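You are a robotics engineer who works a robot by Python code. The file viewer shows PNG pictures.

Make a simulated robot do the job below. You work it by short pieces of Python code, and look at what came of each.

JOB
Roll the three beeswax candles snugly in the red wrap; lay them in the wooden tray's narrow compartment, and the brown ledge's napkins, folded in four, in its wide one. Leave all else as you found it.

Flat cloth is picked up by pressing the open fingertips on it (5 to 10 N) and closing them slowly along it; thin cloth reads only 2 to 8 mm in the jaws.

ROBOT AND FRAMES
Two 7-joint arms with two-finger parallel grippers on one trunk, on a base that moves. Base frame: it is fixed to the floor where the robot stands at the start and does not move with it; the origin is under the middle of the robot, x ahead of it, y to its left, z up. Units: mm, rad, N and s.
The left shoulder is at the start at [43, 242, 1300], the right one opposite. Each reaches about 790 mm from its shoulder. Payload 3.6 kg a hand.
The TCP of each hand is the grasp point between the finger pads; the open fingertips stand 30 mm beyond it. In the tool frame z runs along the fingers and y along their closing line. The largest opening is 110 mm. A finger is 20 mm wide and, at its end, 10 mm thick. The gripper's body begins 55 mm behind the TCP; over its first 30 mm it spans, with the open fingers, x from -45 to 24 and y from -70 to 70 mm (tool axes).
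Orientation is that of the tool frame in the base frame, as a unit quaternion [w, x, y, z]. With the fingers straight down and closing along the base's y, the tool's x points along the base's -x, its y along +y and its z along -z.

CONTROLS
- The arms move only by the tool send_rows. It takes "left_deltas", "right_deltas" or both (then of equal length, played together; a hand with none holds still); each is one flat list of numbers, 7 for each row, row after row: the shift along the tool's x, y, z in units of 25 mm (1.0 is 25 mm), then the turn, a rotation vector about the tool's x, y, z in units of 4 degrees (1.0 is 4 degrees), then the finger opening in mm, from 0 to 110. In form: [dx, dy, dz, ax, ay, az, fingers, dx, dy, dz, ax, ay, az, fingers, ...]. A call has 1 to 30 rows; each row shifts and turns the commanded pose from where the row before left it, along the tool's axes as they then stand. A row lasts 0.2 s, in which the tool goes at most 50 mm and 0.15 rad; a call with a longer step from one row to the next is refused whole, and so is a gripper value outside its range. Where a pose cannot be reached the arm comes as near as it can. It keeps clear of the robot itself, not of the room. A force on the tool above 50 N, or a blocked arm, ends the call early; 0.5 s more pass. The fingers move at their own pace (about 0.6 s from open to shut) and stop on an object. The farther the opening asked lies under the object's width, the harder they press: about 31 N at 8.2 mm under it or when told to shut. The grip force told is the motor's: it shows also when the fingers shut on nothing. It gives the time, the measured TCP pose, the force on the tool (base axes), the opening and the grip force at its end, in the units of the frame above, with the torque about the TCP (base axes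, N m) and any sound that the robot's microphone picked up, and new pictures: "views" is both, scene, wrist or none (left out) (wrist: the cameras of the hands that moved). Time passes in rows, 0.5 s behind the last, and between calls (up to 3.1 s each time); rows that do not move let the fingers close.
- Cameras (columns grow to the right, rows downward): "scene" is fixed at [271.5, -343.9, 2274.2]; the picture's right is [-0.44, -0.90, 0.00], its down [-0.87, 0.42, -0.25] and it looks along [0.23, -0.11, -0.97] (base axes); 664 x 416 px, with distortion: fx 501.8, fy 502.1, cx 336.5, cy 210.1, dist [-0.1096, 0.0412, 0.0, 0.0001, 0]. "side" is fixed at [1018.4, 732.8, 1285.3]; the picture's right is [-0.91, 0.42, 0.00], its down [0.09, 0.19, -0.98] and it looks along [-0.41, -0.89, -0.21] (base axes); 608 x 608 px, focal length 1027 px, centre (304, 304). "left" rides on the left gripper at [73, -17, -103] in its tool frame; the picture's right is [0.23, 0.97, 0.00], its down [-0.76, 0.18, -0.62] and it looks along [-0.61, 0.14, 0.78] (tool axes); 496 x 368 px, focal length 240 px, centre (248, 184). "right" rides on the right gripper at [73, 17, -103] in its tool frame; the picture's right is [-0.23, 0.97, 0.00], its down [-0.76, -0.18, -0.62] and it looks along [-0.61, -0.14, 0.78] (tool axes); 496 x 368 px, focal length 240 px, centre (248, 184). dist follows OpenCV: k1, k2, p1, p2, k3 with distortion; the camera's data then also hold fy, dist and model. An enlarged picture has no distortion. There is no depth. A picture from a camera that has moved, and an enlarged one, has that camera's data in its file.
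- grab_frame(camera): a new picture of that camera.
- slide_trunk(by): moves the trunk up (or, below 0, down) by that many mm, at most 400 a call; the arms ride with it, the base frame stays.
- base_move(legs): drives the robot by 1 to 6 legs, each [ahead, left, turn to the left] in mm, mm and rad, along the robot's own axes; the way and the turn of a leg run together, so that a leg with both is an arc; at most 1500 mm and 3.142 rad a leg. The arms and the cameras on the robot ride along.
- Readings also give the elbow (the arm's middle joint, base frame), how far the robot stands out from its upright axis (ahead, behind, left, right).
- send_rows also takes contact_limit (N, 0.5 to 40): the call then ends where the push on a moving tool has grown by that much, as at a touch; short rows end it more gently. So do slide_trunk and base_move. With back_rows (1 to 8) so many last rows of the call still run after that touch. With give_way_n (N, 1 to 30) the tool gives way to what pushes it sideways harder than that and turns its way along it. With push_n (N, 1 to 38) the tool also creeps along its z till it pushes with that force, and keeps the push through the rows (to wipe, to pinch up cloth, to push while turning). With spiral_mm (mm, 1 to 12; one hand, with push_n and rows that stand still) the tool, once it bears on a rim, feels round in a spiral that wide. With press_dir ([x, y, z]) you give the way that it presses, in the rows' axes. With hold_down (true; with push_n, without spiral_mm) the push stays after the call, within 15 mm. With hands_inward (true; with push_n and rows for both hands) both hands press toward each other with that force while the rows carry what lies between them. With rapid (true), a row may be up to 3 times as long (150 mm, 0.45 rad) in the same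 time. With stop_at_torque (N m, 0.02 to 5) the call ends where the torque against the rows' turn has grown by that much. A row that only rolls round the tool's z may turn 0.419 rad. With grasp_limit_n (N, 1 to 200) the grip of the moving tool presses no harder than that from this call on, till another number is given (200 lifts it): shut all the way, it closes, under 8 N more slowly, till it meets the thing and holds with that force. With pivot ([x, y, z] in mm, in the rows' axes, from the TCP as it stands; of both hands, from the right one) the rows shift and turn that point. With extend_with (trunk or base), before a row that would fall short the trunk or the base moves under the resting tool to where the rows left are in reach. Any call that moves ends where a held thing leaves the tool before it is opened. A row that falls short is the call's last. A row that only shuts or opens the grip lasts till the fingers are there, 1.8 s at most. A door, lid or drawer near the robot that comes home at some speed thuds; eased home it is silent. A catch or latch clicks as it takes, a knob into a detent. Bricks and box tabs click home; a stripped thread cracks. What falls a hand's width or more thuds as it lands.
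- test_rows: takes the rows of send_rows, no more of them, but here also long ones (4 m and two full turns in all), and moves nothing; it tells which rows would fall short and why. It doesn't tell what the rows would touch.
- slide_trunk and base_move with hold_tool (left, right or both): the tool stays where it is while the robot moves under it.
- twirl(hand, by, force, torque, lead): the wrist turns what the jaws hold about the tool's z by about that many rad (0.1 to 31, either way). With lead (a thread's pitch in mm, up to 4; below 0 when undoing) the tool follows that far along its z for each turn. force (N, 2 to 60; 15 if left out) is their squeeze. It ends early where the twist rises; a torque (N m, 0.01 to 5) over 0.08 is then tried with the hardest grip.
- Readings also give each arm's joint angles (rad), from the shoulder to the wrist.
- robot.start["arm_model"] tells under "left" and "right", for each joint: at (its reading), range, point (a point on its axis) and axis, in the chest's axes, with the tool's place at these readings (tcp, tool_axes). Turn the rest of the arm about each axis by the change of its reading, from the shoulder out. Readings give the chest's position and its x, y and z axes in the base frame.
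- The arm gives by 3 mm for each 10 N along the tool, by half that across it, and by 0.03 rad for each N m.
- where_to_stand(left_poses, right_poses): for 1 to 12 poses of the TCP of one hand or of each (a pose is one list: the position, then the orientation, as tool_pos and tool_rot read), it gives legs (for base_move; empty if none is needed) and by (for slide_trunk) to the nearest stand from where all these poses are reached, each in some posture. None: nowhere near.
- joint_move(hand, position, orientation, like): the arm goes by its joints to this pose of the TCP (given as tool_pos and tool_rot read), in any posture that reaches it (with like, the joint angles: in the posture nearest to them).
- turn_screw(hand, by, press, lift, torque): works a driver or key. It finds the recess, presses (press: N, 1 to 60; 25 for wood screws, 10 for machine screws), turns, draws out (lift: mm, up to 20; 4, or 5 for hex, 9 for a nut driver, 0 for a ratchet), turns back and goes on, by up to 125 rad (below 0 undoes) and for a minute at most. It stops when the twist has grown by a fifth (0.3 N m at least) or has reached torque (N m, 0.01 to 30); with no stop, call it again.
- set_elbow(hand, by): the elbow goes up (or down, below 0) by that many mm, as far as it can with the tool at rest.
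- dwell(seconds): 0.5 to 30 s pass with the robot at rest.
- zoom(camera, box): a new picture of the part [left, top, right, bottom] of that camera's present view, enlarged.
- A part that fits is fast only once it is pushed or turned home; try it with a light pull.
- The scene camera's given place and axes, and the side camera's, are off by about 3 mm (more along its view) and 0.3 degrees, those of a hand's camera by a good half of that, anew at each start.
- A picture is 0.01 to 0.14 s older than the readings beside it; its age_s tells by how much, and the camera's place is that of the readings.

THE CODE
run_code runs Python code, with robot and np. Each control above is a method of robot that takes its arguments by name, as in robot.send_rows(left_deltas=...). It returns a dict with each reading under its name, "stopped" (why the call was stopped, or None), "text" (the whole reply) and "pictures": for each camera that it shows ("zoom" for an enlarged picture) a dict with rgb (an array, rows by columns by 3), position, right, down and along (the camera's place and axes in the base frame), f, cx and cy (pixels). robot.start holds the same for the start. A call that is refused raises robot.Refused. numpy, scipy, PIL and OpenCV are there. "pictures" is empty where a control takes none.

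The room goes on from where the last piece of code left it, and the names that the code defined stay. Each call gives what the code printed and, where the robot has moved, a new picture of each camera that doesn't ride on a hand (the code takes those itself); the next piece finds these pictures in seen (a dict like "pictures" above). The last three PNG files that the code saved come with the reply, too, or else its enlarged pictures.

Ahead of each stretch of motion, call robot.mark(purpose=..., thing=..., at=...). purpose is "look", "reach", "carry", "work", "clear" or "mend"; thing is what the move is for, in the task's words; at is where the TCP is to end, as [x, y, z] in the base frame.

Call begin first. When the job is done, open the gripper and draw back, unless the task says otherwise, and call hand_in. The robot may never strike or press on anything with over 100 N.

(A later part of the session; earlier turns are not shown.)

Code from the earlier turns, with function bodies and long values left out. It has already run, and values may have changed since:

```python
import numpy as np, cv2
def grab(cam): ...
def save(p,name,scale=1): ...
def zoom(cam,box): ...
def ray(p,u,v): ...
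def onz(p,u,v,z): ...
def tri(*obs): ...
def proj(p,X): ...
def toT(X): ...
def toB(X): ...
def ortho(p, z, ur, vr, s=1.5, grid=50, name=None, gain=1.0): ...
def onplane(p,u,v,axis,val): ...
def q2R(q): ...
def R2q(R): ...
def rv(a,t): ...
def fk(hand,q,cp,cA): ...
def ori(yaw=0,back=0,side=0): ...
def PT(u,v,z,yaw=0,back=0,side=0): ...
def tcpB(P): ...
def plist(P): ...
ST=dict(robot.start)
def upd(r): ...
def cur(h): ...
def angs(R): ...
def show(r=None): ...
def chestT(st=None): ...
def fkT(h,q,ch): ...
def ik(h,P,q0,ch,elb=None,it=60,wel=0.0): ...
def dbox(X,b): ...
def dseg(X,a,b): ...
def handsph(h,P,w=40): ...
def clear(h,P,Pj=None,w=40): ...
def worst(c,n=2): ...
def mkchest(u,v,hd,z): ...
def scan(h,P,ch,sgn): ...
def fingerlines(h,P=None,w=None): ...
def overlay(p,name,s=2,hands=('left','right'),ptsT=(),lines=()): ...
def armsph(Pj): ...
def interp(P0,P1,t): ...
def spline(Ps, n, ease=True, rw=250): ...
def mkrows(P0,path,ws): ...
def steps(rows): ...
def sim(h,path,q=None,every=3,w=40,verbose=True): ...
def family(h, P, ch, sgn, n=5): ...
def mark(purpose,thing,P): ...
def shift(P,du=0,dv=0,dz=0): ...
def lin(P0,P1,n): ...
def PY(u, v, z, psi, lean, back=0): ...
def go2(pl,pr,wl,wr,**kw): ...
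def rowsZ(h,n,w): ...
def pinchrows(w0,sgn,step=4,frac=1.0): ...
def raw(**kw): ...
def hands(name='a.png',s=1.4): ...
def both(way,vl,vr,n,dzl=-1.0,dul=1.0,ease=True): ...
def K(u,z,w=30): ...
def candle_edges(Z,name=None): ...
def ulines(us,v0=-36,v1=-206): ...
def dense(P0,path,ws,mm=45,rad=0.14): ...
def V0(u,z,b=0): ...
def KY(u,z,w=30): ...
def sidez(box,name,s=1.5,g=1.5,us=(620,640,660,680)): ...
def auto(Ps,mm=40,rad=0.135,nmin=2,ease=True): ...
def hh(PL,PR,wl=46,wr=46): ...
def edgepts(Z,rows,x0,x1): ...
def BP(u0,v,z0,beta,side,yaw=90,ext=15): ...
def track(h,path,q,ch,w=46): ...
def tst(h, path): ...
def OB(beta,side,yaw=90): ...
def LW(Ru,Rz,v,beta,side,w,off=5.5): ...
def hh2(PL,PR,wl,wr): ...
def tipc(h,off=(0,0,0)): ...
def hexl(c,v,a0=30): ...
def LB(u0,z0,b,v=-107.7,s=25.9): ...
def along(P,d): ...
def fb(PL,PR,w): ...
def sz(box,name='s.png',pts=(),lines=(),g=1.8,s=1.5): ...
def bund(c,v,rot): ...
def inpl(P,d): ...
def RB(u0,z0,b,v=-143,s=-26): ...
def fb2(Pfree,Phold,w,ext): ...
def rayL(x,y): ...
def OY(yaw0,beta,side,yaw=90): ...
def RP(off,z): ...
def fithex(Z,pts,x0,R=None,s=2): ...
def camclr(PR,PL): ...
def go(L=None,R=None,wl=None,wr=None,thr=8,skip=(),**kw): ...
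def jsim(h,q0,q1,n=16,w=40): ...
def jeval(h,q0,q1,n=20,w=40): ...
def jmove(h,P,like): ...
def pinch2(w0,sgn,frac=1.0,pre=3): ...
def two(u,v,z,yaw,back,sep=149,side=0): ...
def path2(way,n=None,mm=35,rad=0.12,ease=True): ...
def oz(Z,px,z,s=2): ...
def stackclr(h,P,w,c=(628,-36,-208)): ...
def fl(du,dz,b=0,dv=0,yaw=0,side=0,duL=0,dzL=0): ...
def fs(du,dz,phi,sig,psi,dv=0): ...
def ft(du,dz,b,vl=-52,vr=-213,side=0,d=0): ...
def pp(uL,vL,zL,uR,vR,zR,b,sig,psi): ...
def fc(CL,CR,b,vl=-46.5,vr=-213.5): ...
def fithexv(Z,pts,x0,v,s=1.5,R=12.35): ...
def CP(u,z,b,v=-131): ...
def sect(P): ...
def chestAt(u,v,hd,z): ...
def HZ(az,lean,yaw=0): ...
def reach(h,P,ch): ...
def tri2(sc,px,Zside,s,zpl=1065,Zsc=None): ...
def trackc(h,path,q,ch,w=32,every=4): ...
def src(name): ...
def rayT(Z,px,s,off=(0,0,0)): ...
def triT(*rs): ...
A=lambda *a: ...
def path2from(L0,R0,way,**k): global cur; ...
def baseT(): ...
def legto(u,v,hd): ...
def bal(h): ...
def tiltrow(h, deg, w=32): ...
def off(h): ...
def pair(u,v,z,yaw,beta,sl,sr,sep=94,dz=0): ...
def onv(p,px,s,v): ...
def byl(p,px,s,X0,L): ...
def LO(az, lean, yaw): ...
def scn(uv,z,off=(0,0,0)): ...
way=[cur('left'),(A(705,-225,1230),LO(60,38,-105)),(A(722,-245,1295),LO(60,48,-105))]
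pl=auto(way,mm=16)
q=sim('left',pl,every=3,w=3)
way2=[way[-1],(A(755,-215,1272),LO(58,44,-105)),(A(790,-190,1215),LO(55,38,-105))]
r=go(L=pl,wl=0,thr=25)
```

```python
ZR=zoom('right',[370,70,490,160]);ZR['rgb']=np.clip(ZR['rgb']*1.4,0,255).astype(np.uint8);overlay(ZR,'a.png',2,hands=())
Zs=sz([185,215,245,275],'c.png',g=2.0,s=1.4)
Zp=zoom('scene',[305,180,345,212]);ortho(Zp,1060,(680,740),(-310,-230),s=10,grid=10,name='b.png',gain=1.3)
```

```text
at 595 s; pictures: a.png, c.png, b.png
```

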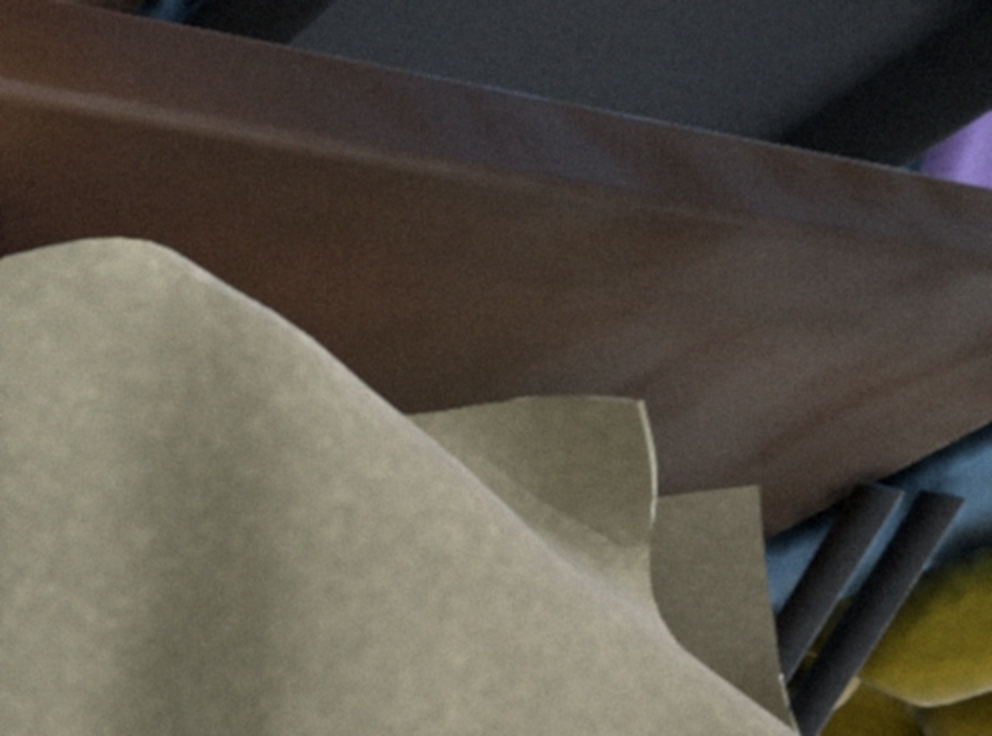

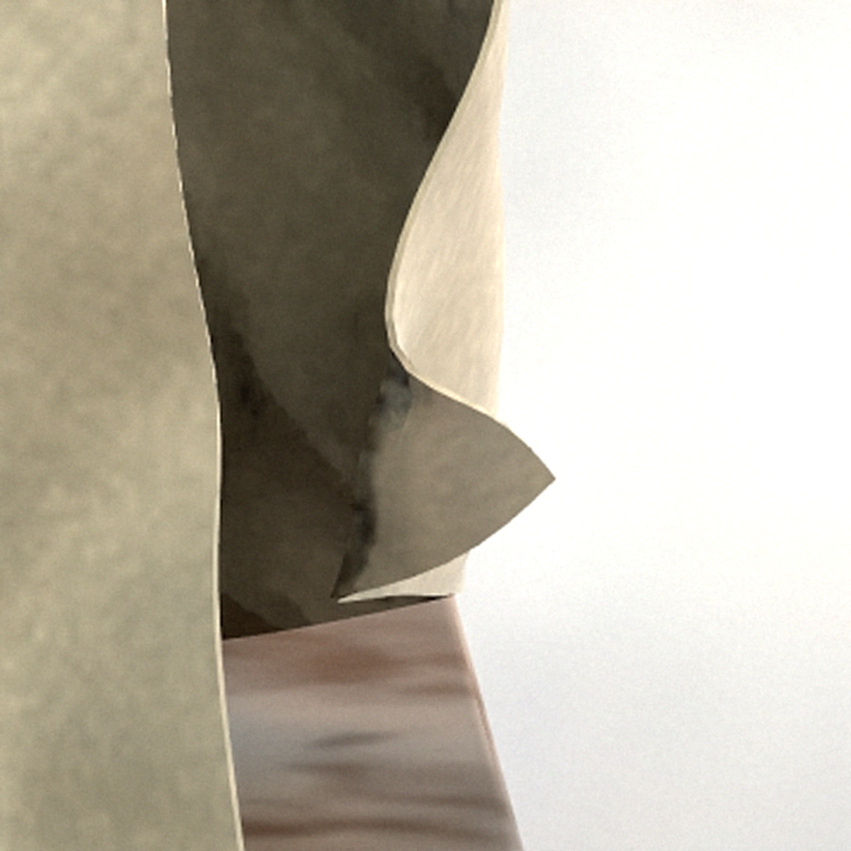

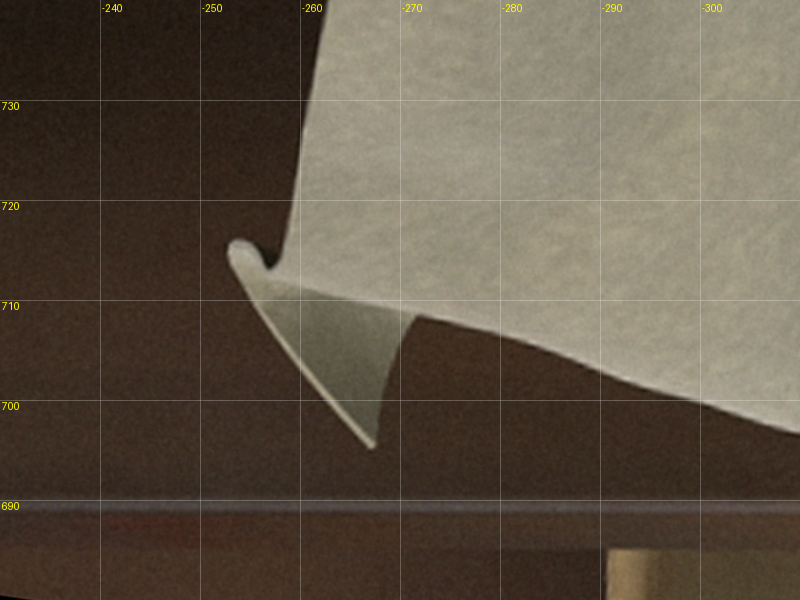

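```python
print('N  R+scene',triT(rayT(ZR,(641,400),2),scn((695.3,-267.3),1060)),' scene+side',triT(scn((695.3,-267.3),1060),rayT(Zs,(556,479),1.4)),' R+side',triT(rayT(ZR,(641,400),2),rayT(Zs,(556,479),1.4)))
print('near edge knee',triT(scn((714,-253),1060),rayT(Zs,(410,372),1.4)))
print('right edge',triT(scn((708.5,-271.5),1060),rayT(Zs,(420,572),1.4)), triT(rayT(ZR,(470,406),2),rayT(Zs,(420,572),1.4)))
print(toT(np.array(ZR['position'])))
```

```text
N  R+scene (array([ 688.6, -266.5, 1078.2]), [1.8, 1.8])  scene+side (array([ 690.1, -267. , 1081.9]), [0.7, 0.7])  R+side (array([ 688.3, -268.4, 1080.3]), [2.8, 2.8])
near edge knee (array([ 704. , -252.8, 1094.1]), [0.1, 0.1])
right edge (array([ 703.6, -271.1, 1073.6]), [0.9, 0.9]) (array([ 700.7, -272.1, 1071.8]), [2.5, 2.5])
[ 582.3 -498.7 1188.3]
at 595 s; pictures: none, as the robot has not moved
```

```python
def frame(z,n,xhint):
    z=A(*z)/np.linalg.norm(z);y=A(*n)-z*(A(*n)@z);y/=np.linalg.norm(y);x=np.cross(y,z)
    if x@A(*xhint)<0:y=-y;x=-x
    return np.c_[x,y,z]
Rg=frame((0.92,0.12,-0.37),(-0.12,0.74,-0.66),(0,-0.66,-0.74))
GR=(A(703,-263,1081),Rg);AR=along(GR,-34)
way=[cur('right'),(A(668,-390,1112),HZ(-22,46,15)),(A(655,-305,1100),interp((A(0,0,0),HZ(-22,46,15)),(A(0,0,0),Rg),.8)[1]),AR]
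pr=auto(way,mm=28,rad=.12)
sim('right',pr+[GR],every=3,w=18)
print(min(hh2(cur('left'),p,3,18)[0] for p in pr))
mark('reach','beige napkin, near-right corner',GR)
r=go(R=pr,wr=18,thr=20)
if r is not None:
    ZR=zoom('right',[190,80,330,200]);ZR['rgb']=np.clip(ZR['rgb']*1.4,0,255).astype(np.uint8);overlay(ZR,'a.png',2,hands=())
    Zs=sz([185,200,275,290],'c.png',g=2.0,s=1.4)
    Zp=zoom('scene',[305,180,345,212]);ortho(Zp,1080,(650,730),(-310,-230),s=10,grid=10,name='b.png',gain=1.3)
```

```text
0 [ 696. -439. 1110.] e0 elb [ 308. -508. 1239.] [1.3, 0.84, -1.06, 1.44, 1.92, -1.49, 0.04] [('frame', (63, 'a10')), ('wallR', (72, 'a9'))]
3 [ 667. -388. 1112.] e0 elb [ 244. -524. 1217.] [1.08, 1.01, -0.97, 1.86, 1.63, -1.11, 0.02] [('wallR', (56, 'a9')), ('frame', (69, 'a11'))]
6 [ 655. -319. 1102.] e0 elb [ 227. -512. 1176.] [0.84, 0.99, -0.96, 2.19, 0.85, -0.96, 0.37] [('wallR', (68, 'a9')), ('frame', (101, 'a10'))]
9 [ 672. -267. 1094.] e0 elb [ 251. -477. 1124.] [0.72, 0.8, -0.97, 2.21, 0.46, -1.04, 0.46] [('wallR', (103, 'a9')), ('ledge', (113, 'h28'))]
10 [ 703. -263. 1081.] e0 elb [ 274. -464. 1117.] [0.75, 0.71, -1.0, 2.08, 0.44, -0.99, 0.42] [('ledge', (80, 'h28')), ('wallR', (116, 'a9'))]
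right min [('wallR', (56, 'a9', 3)), ('frame', (60, 'a10', 1)), ('ledge', (80, 'h28', 10)), ('bluenap', (143, 'h23', 10))]
156
stopped: None t 597.5
l tip [ 721.3 -245.3 1294.7] yaw/back/side [-113.8   22.    43.5] w 1.8 gf 30.8 F [-0.2 -0.1 -0.1] elb [ 612.   68. 1212.] q [1.26, -0.11, -0.55, 1.62, 1.36, -2.22, 0.28]
r tip [ 670.  -267.  1094.4] yaw/back/side [ 60.7  67.  -19.5] w 17.5 gf 0.0 F [0.3 0.3 0.4] elb [ 247. -476. 1120.] q [0.69, 0.79, -0.94, 2.22, 0.48, -1.03, 0.42]
["right joints allow a turn about the tool's z of: [2.967, -4.887]"]
right err [-1.7  0.1  0.8] [('wallR', (105, 'a9')), ('ledge', (114, 'h28')), ('frame', (120, 'a9'))]
at 597 s; pictures: scene, side, a.png, c.png, b.png
```

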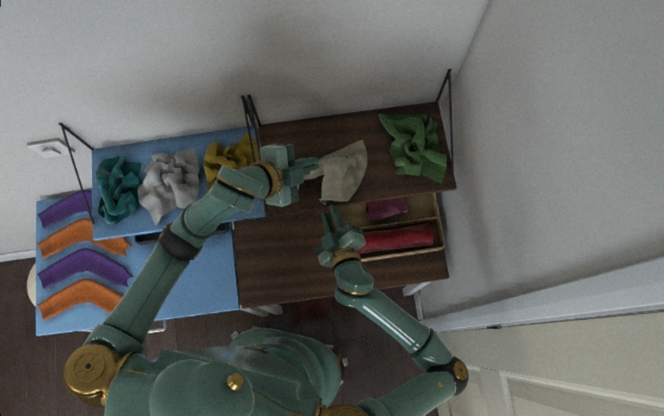

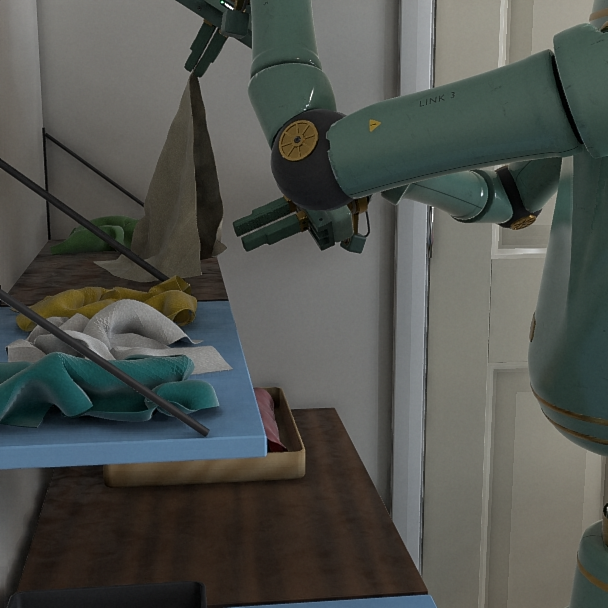

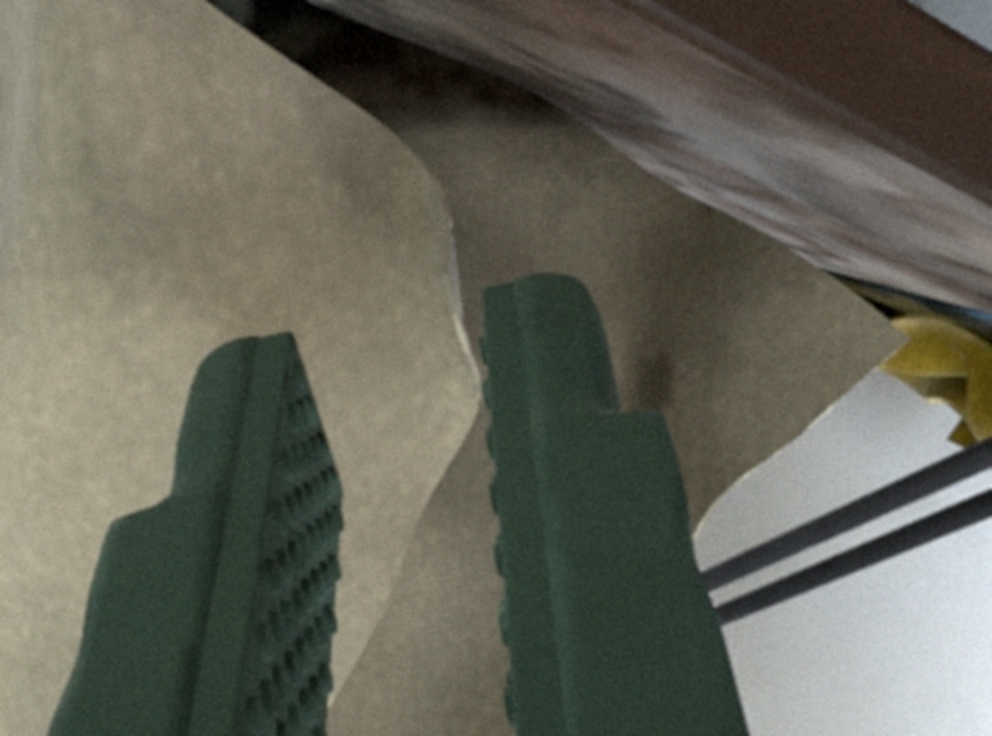

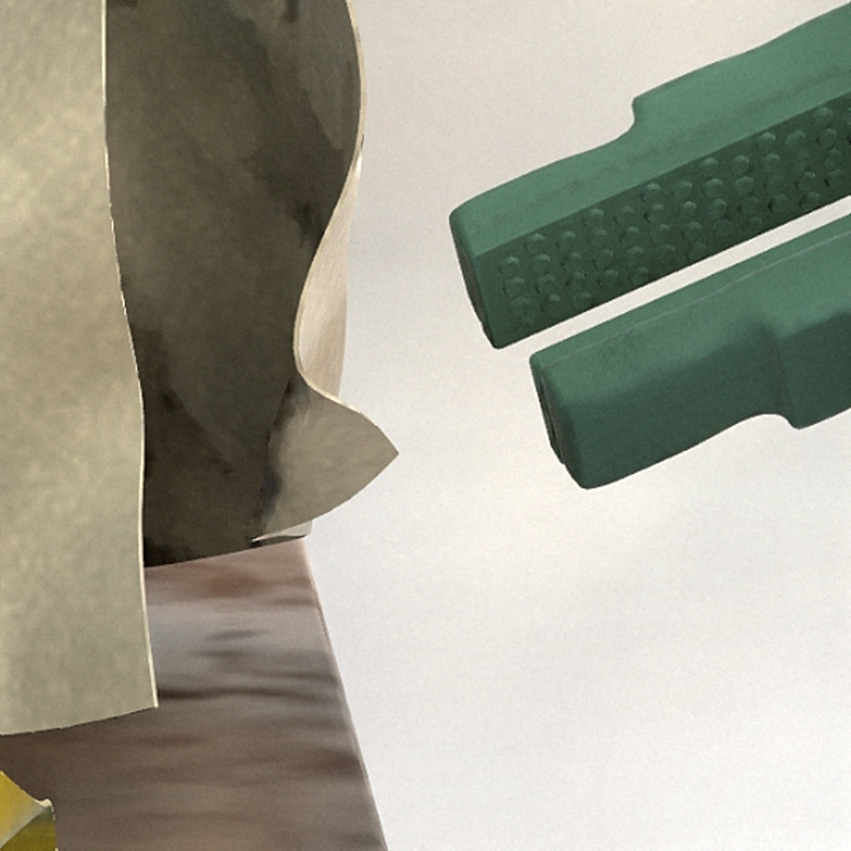

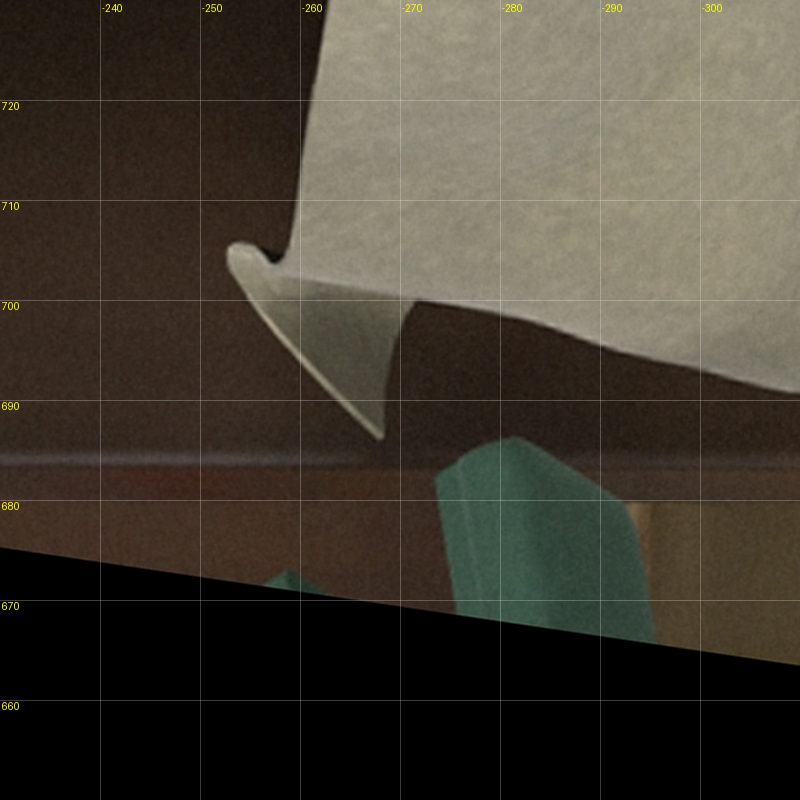

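```python
P0=cur('right');X,e=triT(rayT(ZR,(456,318),2),rayT(Zs,(398,453),1.4));print(X,e,P0[1].T@(X-P0[0]))
n=P0[1][:,1]*np.sign(P0[1][:,1]@A(0,1,-1))
GR=(P0[0]+33*P0[1][:,2]+3*n,P0[1]);print(GR[0])
r=go(R=[(P0[0]+8*P0[1][:,2]+2*n,P0[1]),along(GR,-14),along(GR,-5),GR],wr=18,skip=('ledge',))
ZR=zoom('right',[190,80,330,200]);ZR['rgb']=np.clip(ZR['rgb']*1.4,0,255).astype(np.uint8);overlay(ZR,'a.png',1.8,hands=())
Zs=sz([185,200,275,290],'c.png',g=2.0,s=1.4)
```

```text
[ 687.5 -260.7 1085.4] [1.2, 1.2] [-1.1  4.  20.3]
[ 699.4 -260.5 1080.5]
stopped: None t 598.7
l tip [ 721.5 -245.4 1294.6] yaw/back/side [-113.8   22.    43.5] w 1.8 gf 30.9 F [-0.2 -0.4 -0.1] elb [ 612.   68. 1212.] q [1.26, -0.11, -0.55, 1.62, 1.36, -2.22, 0.28]
r tip [ 700.4 -260.6 1079.8] yaw/back/side [ 60.9  67.  -19.6] w 17.5 gf 0.0 F [-0.1  0.4  0.2] elb [ 270. -460. 1111.] q [0.72, 0.7, -0.97, 2.09, 0.45, -0.98, 0.38]
["right joints allow a turn about the tool's z of: [2.793, -4.887]"]
right err [ 1.  -0.1 -0.7] [('ledge', (81, 'h28')), ('wallR', (120, 'a9')), ('frame', (122, 'a9'))]
at 599 s; pictures: scene, side, a.png, c.png
```

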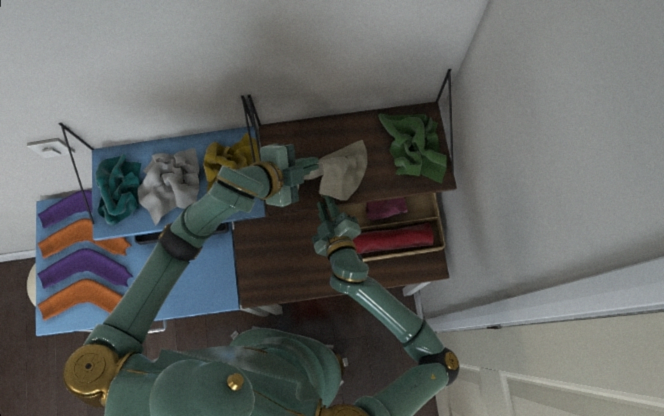

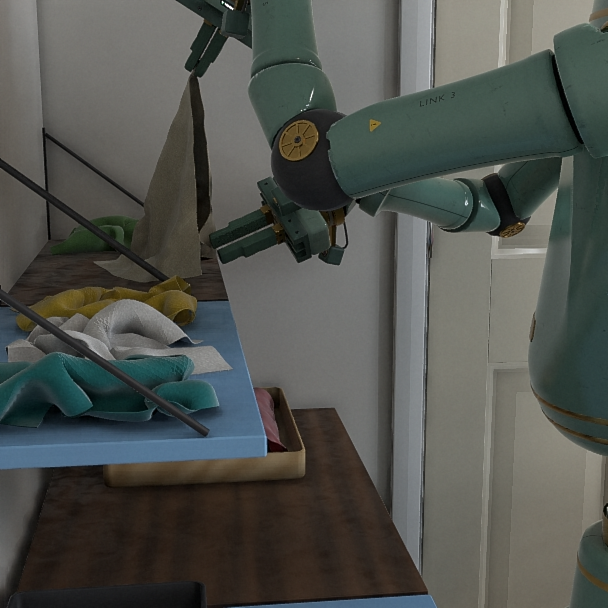

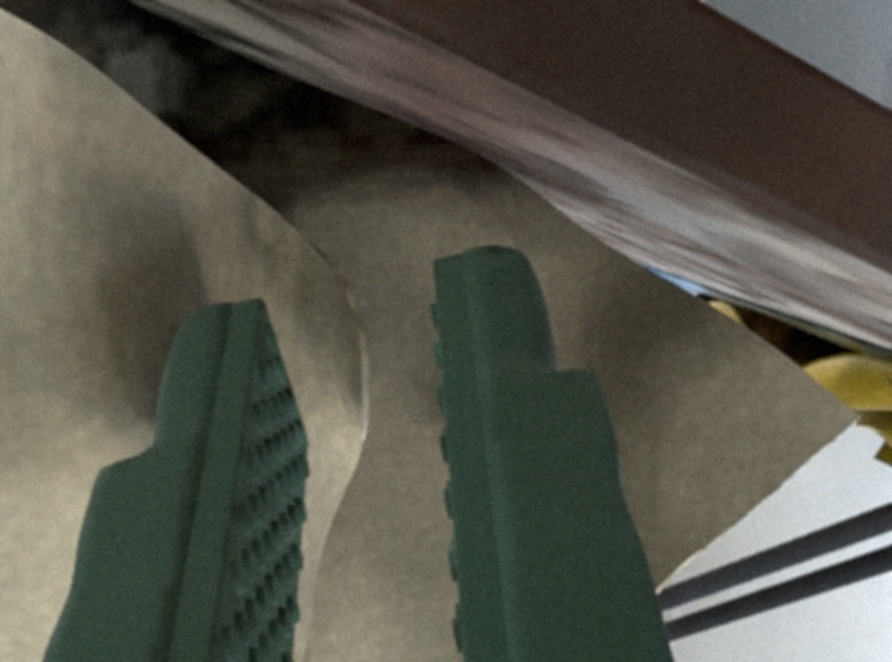

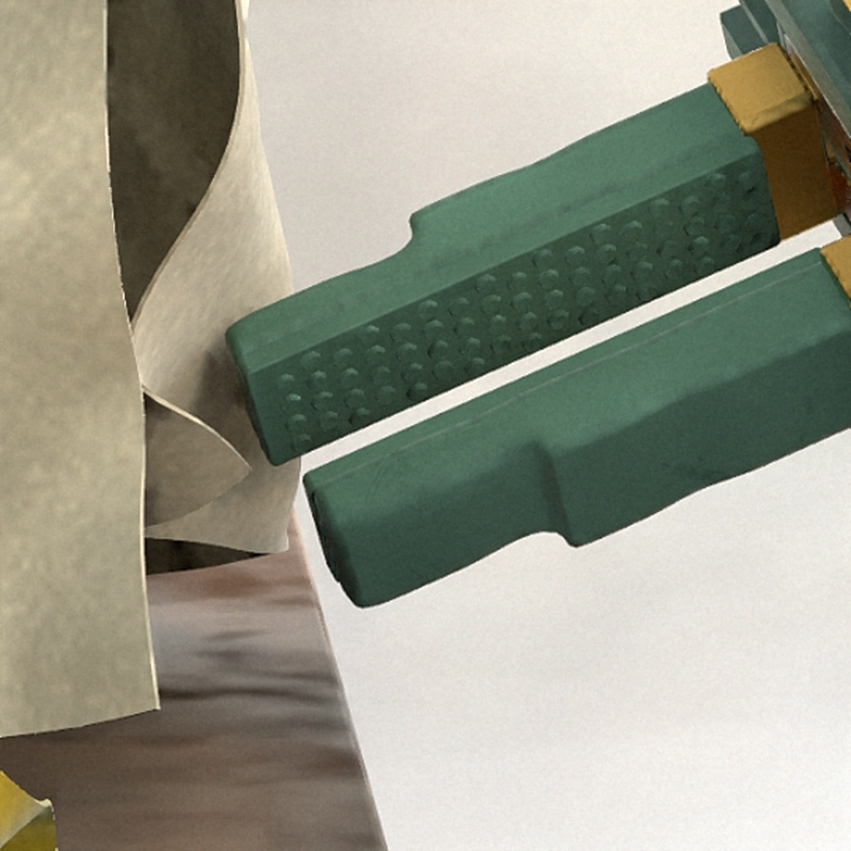

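```python
PRb=(A(668,-285,1105),HZ(-20,48,15))
way=[((A(733,-242,1278),LO(60,47,-105)),(A(678,-266,1090),interp(cur('right'),PRb,.25)[1])),
     ((A(760,-232,1252),LO(59,44,-105)),(A(668,-275,1098),interp(cur('right'),PRb,.65)[1])),
     ((A(790,-220,1222),LO(58,40,-105)),PRb)]
pl,pr=path2(way,mm=11)
sim('left',pl,every=50,w=3);sim('right',pr,every=50,w=24)
mark('mend','beige napkin, near-right corner swung away',way[-1][0])
r=go(L=pl,R=pr,wl=0,wr=24,thr=25)
if r is not None:
    ZR=zoom('right',[150,50,390,230]);ZR['rgb']=np.clip(ZR['rgb']*1.4,0,255).astype(np.uint8);overlay(ZR,'a.png',2,hands=())
    Zs=sz([110,170,250,310],'c.png',g=2.0,s=1.5)
    Zp=zoom('scene',[285,112,412,215]);ortho(Zp,1052,(660,900),(-440,-180),s=3.6,grid=20,name='b.png',gain=1.3)
```

```text
0 [ 723. -245. 1292.] e0 elb [ 612.   69. 1210.] [1.26, -0.11, -0.55, 1.62, 1.36, -2.21, 0.27] [('bluenap', (79, 'a9')), ('ledge', (129, 'a9'))]
12 [ 790. -220. 1222.] e0 elb [ 619.   91. 1196.] [1.21, -0.04, -0.53, 1.43, 1.3, -2.09, 0.02] [('bluenap', (64, 'a9')), ('ledge', (113, 'a9'))]
left min [('bluenap', (64, 'a9', 11)), ('ledge', (113, 'a9', 10)), ('wallB', (120, 'h25', 12)), ('rod', (149, 'h25', 12))]
0 [ 695. -262. 1082.] e0 elb [ 268. -464. 1114.] [0.73, 0.72, -0.96, 2.11, 0.49, -1.0, 0.39] [('ledge', (87, 'h28')), ('wallR', (116, 'a9'))]
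12 [ 668. -285. 1105.] e0 elb [ 283. -498. 1177.] [0.99, 0.83, -0.95, 2.07, 1.31, -1.27, 0.47] [('wallR', (82, 'a9')), ('frame', (83, 'a9'))]
right min [('wallR', (82, 'a9', 12)), ('frame', (83, 'a9', 12)), ('ledge', (87, 'h28', 0)), ('bluenap', (148, 'h23', 0))]
stopped: None t 601.9
l tip [ 790.4 -220.  1222. ] yaw/back/side [-111.2   20.    35.7] w 1.8 gf 30.8 F [-0.3 -0.5  0. ] elb [ 620.   94. 1196.] q [1.21, -0.03, -0.54, 1.43, 1.31, -2.08, 0.02]
r tip [ 667.8 -285.5 1105.8] yaw/back/side [ 42.8  44.6 -20.4] w 23.5 gf 0.0 F [0.1 0.4 0.2] elb [ 281. -497. 1176.] q [0.98, 0.83, -0.94, 2.08, 1.3, -1.28, 0.48]
["left joints allow a turn about the tool's z of: [2.967, -3.142]", "right joints allow a turn about the tool's z of: [2.618, -3.665]"]
left err [ 0.4  0.  -0. ] [('bluenap', (63, 'a9')), ('ledge', (112, 'a9')), ('wallB', (120, 'h25'))]
right err [-0.2 -0.5  0.8] [('wallR', (83, 'a9')), ('frame', (84, 'a9')), ('ledge', (128, 'h27'))]
at 602 s; pictures: scene, side, a.png, c.png, b.png
```

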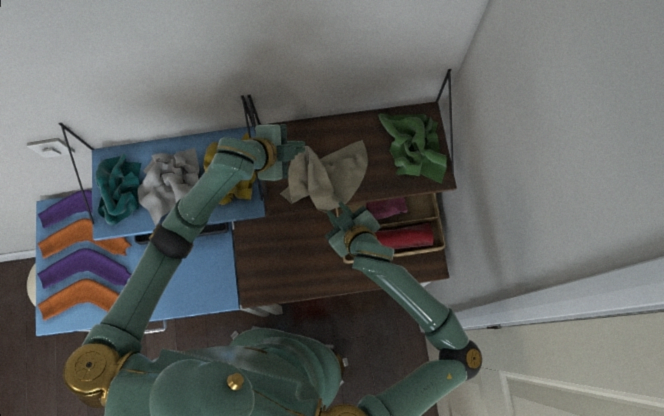

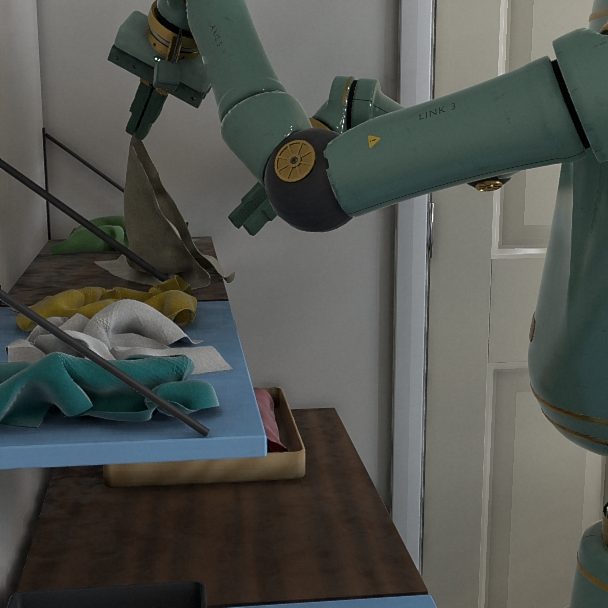

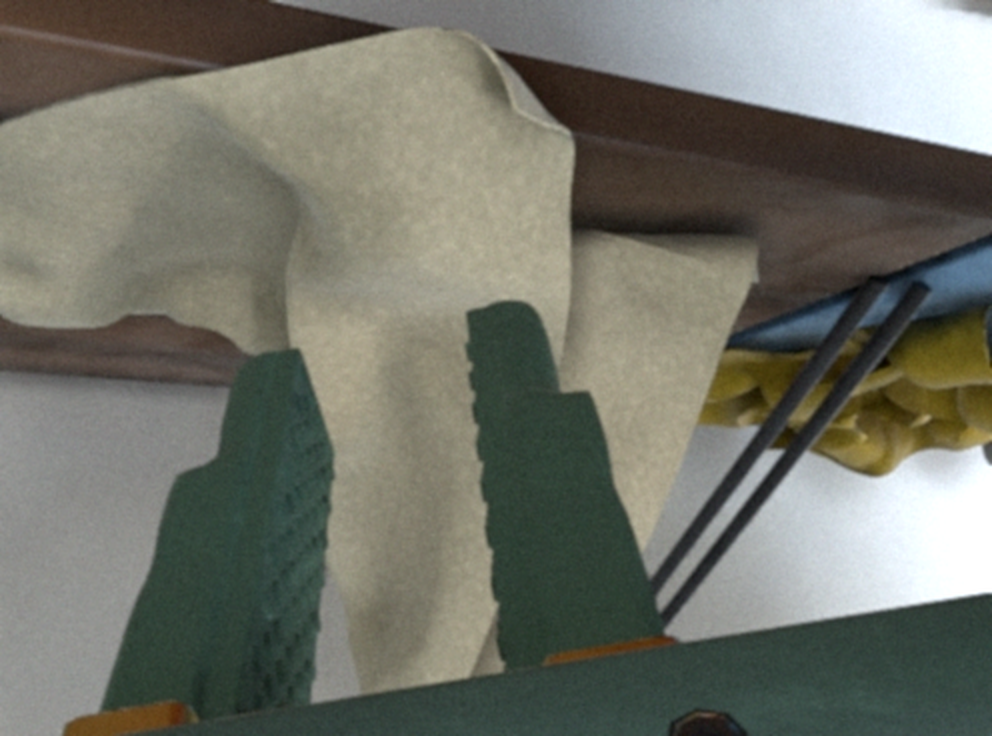

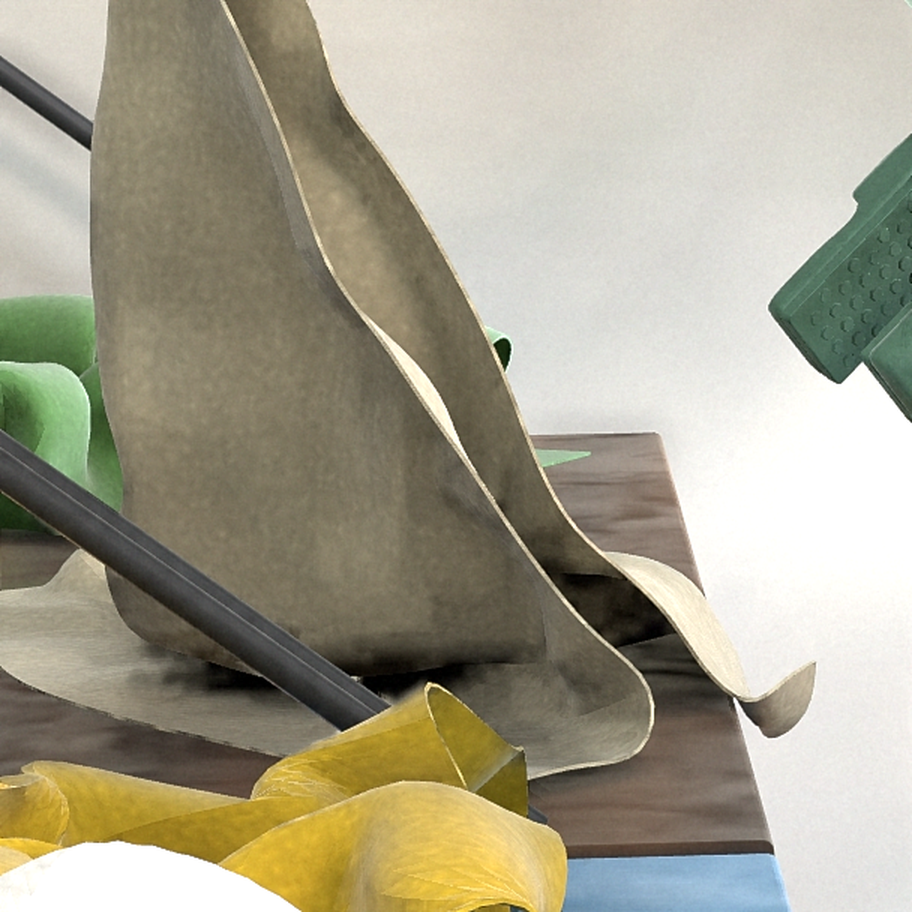

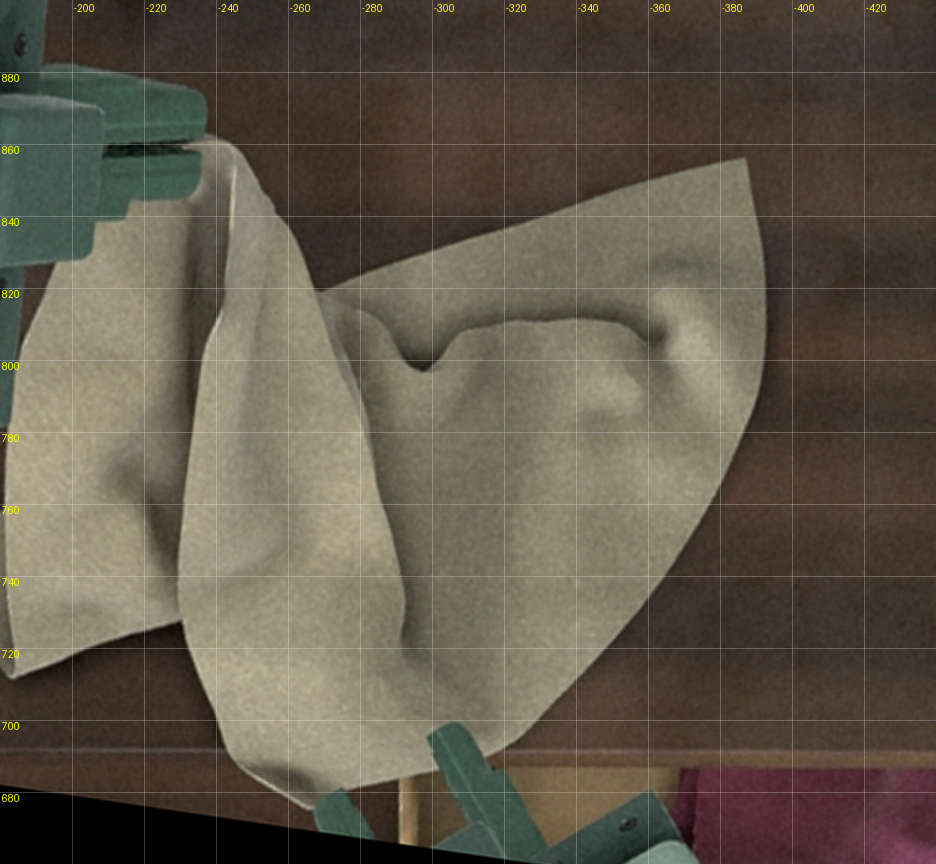

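```python
print('apex',triT(rayT(ZR,(514,108),2),rayT(Zs,(815,662),1.5,(0,0,0))),triT(scn((675.5,-265),1052,(-1,5,0)),rayT(ZR,(514,108),2)))
print('knee',triT(rayT(ZR,(571,135),2),rayT(Zs,(745,697),1.5)))
print('low',triT(rayT(ZR,(455,29),2),rayT(Zs,(772,738),1.5)))
print('ledge edge in R cam',oz(ZR,(800,178),1048),oz(ZR,(100,37),1048), 'bottom edge',oz(ZR,(800,110),1031))
```

```text
apex (array([ 677.2, -263.6, 1052.7]), [0.8, 0.8]) (array([ 675.7, -261.8, 1051.7]), [2.1, 2.1])
knee (array([ 691.1, -244.8, 1048.7]), [1.9, 1.9])
low (array([ 685.2, -271.9, 1036.1]), [1.1, 1.1])
ledge edge in R cam [ 685.8 -192.  1048. ] [ 689.8 -332.3 1048. ] bottom edge [ 689.3 -188.8 1031. ]
at 602 s; pictures: none, as the robot has not moved
```

```python
PL=(A(815,-214,1236),LO(58,41,-105))
mark('work','spread the beige napkin',PL)
pl=spline([cur('left'),PL],4)
r=go(L=pl,wl=0,thr=25)
if r is not None:
    ZR=zoom('right',[150,50,390,230]);ZR['rgb']=np.clip(ZR['rgb']*1.4,0,255).astype(np.uint8);overlay(ZR,'a.png',2,hands=())
    Zs=sz([150,210,250,310],'c.png',g=2.0,s=1.5)
    Zp=zoom('scene',[300,165,360,215]);ortho(Zp,1052,(670,760),(-330,-210),s=8,grid=10,name='b.png',gain=1.3)
```

```text
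stopped: None t 603.0
l tip [ 814.7 -214.2 1236.4] yaw/back/side [-111.8   20.5   36.4] w 1.8 gf 31.2 F [-0.2 -0.6  0. ] elb [ 626.   96. 1212.] q [1.26, -0.02, -0.51, 1.35, 1.3, -2.04, -0.06]
r tip [ 667.5 -285.5 1105.8] yaw/back/side [ 42.9  44.6 -20.4] w 23.5 gf 0.1 F [-0.2  0.5  0.3] elb [ 281. -497. 1176.] q [0.98, 0.83, -0.94, 2.08, 1.3, -1.28, 0.48]
["left joints allow a turn about the tool's z of: [2.967, -3.316]"]
left err [-0.3 -0.2  0.4] [('bluenap', (71, 'a9')), ('wallB', (97, 'h25')), ('ledge', (124, 'a9'))]
at 603 s; pictures: scene, side, a.png, c.png, b.png
```

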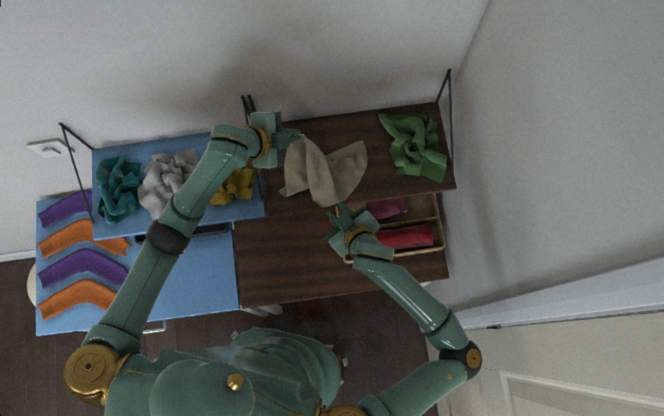

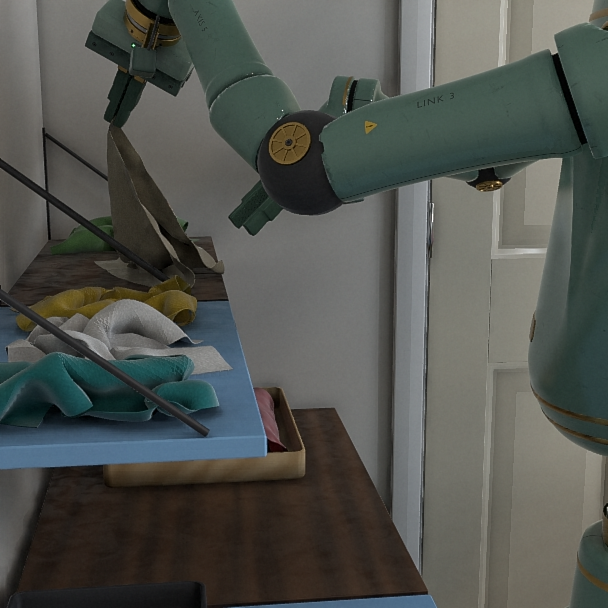

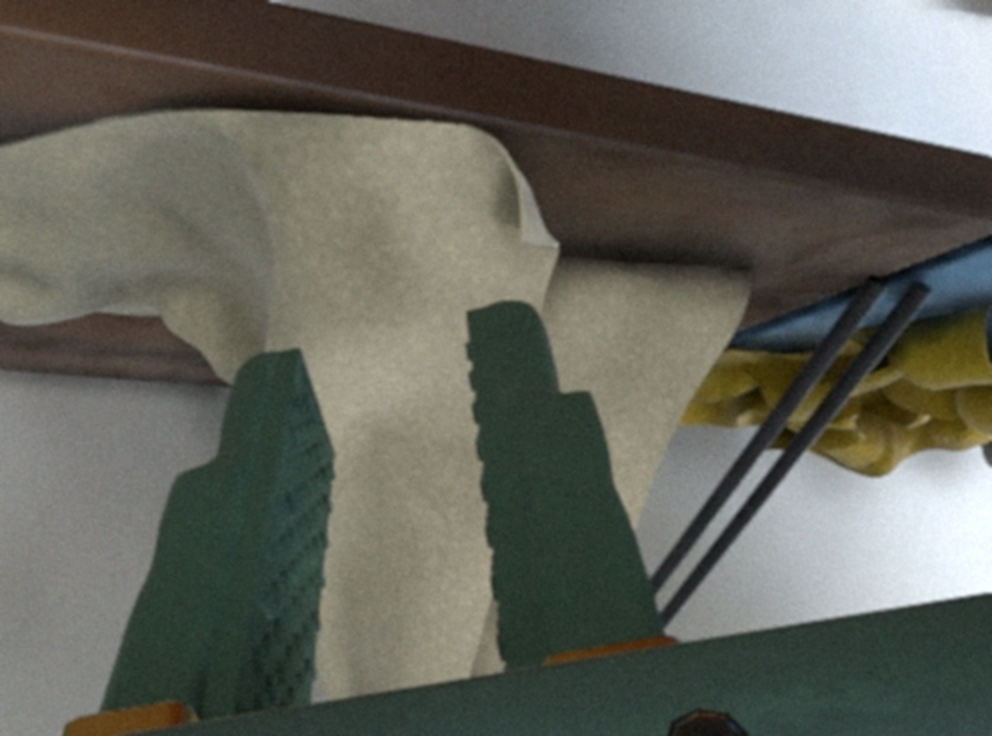

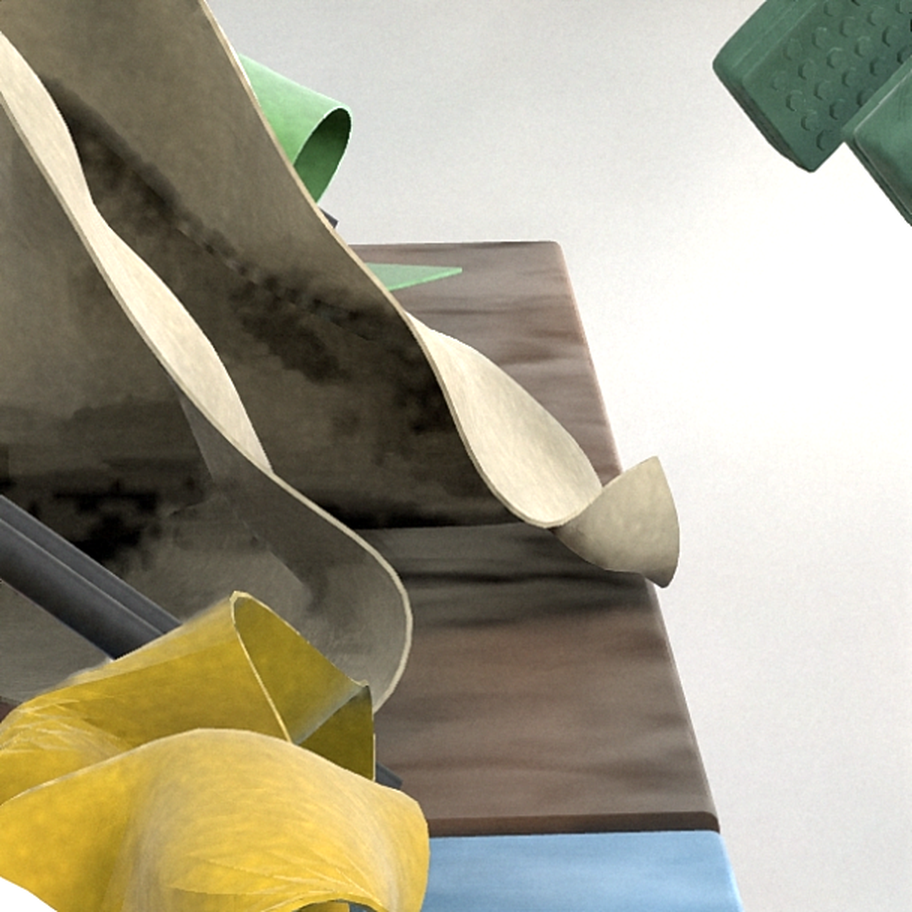

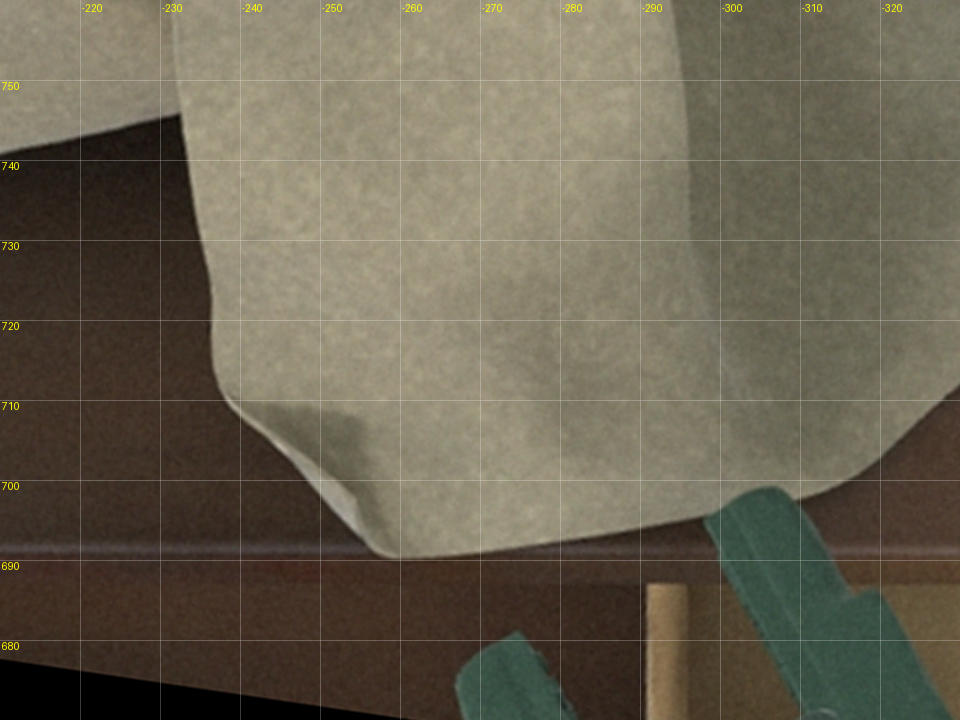

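```python
Xa,e=triT(rayT(ZR,(523,243),2),rayT(Zs,(657,457),1.5));print(Xa,e,triT(rayT(ZR,(523,243),2),scn((697.8,-254.3),1052,(-1,4,0))))
print('base',oz(ZR,(495,138),1050),'knee',triT(rayT(ZR,(558,245),2),rayT(Zs,(560,525),1.5)))
GR=(A(697,-251,1054.5),HZ(-45,14))
AR=along(GR,-30)
pr=spline([cur('right'),(A(682,-264,1096),HZ(-40,24,4)),AR],7)
sim('right',pr+[GR],every=50,w=20)
print(hh2(cur('left'),GR,3,20))
mark('reach','beige napkin, near-right corner',GR)
r=go(R=pr,wr=20,thr=25)
if r is not None:
    ZR=zoom('right',[190,80,330,200]);ZR['rgb']=np.clip(ZR['rgb']*1.4,0,255).astype(np.uint8);overlay(ZR,'a.png',1.8,hands=(),ptsT=[Xa,GR[0]])
    Zs=sz([150,210,250,310],'c.png',g=2.0,s=1.5)
```

```text
[ 693.9 -252.9 1069.3] [0.9, 0.9] (array([ 693.1, -251.4, 1068.2]), [1.4, 1.4])
base [ 691.4 -260.1 1050. ] knee (array([ 707.6, -237.6, 1062.8]), [1.1, 1.1])
0 [ 668. -283. 1106.] e0 elb [ 293. -496. 1183.] [1.03, 0.8, -0.96, 2.04, 1.39, -1.34, 0.47] [('frame', (81, 'a9')), ('wallR', (84, 'a9'))]
7 [ 697. -251. 1054.] e0 elb [ 409. -428. 1225.] [1.34, 0.42, -1.23, 1.47, 1.9, -1.82, 0.4] [('ledge', (79, 'h27')), ('bluenap', (116, 'h23'))]
right min [('ledge', (79, 'h27', 7)), ('frame', (80, 'a9', 1)), ('wallR', (84, 'a9', 0)), ('bluenap', (116, 'h23', 7))]
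(70, 7, 0)
stopped: None t 605.4
l tip [ 814.4 -214.5 1236.2] yaw/back/side [-111.8   20.5   36.4] w 1.8 gf 30.6 F [-0.2 -0.6 -0.2] elb [ 626.   96. 1212.] q [1.26, -0.02, -0.51, 1.35, 1.3, -2.04, -0.06]
r tip [ 691.9 -256.1 1083.4] yaw/back/side [ 46.    9.8 -10.3] w 19.5 gf 0.1 F [0.2 0.3 0.1] elb [ 407. -436. 1244.] q [1.4, 0.45, -1.24, 1.5, 1.98, -1.87, 0.43]
["right joints allow a turn about the tool's z of: [3.316, -3.84]"]
right err [ 0.   0.  -0.2] [('ledge', (108, 'h27')), ('frame', (132, 'a9')), ('bluenap', (134, 'h23'))]
at 605 s; pictures: scene, side, a.png, c.png
```

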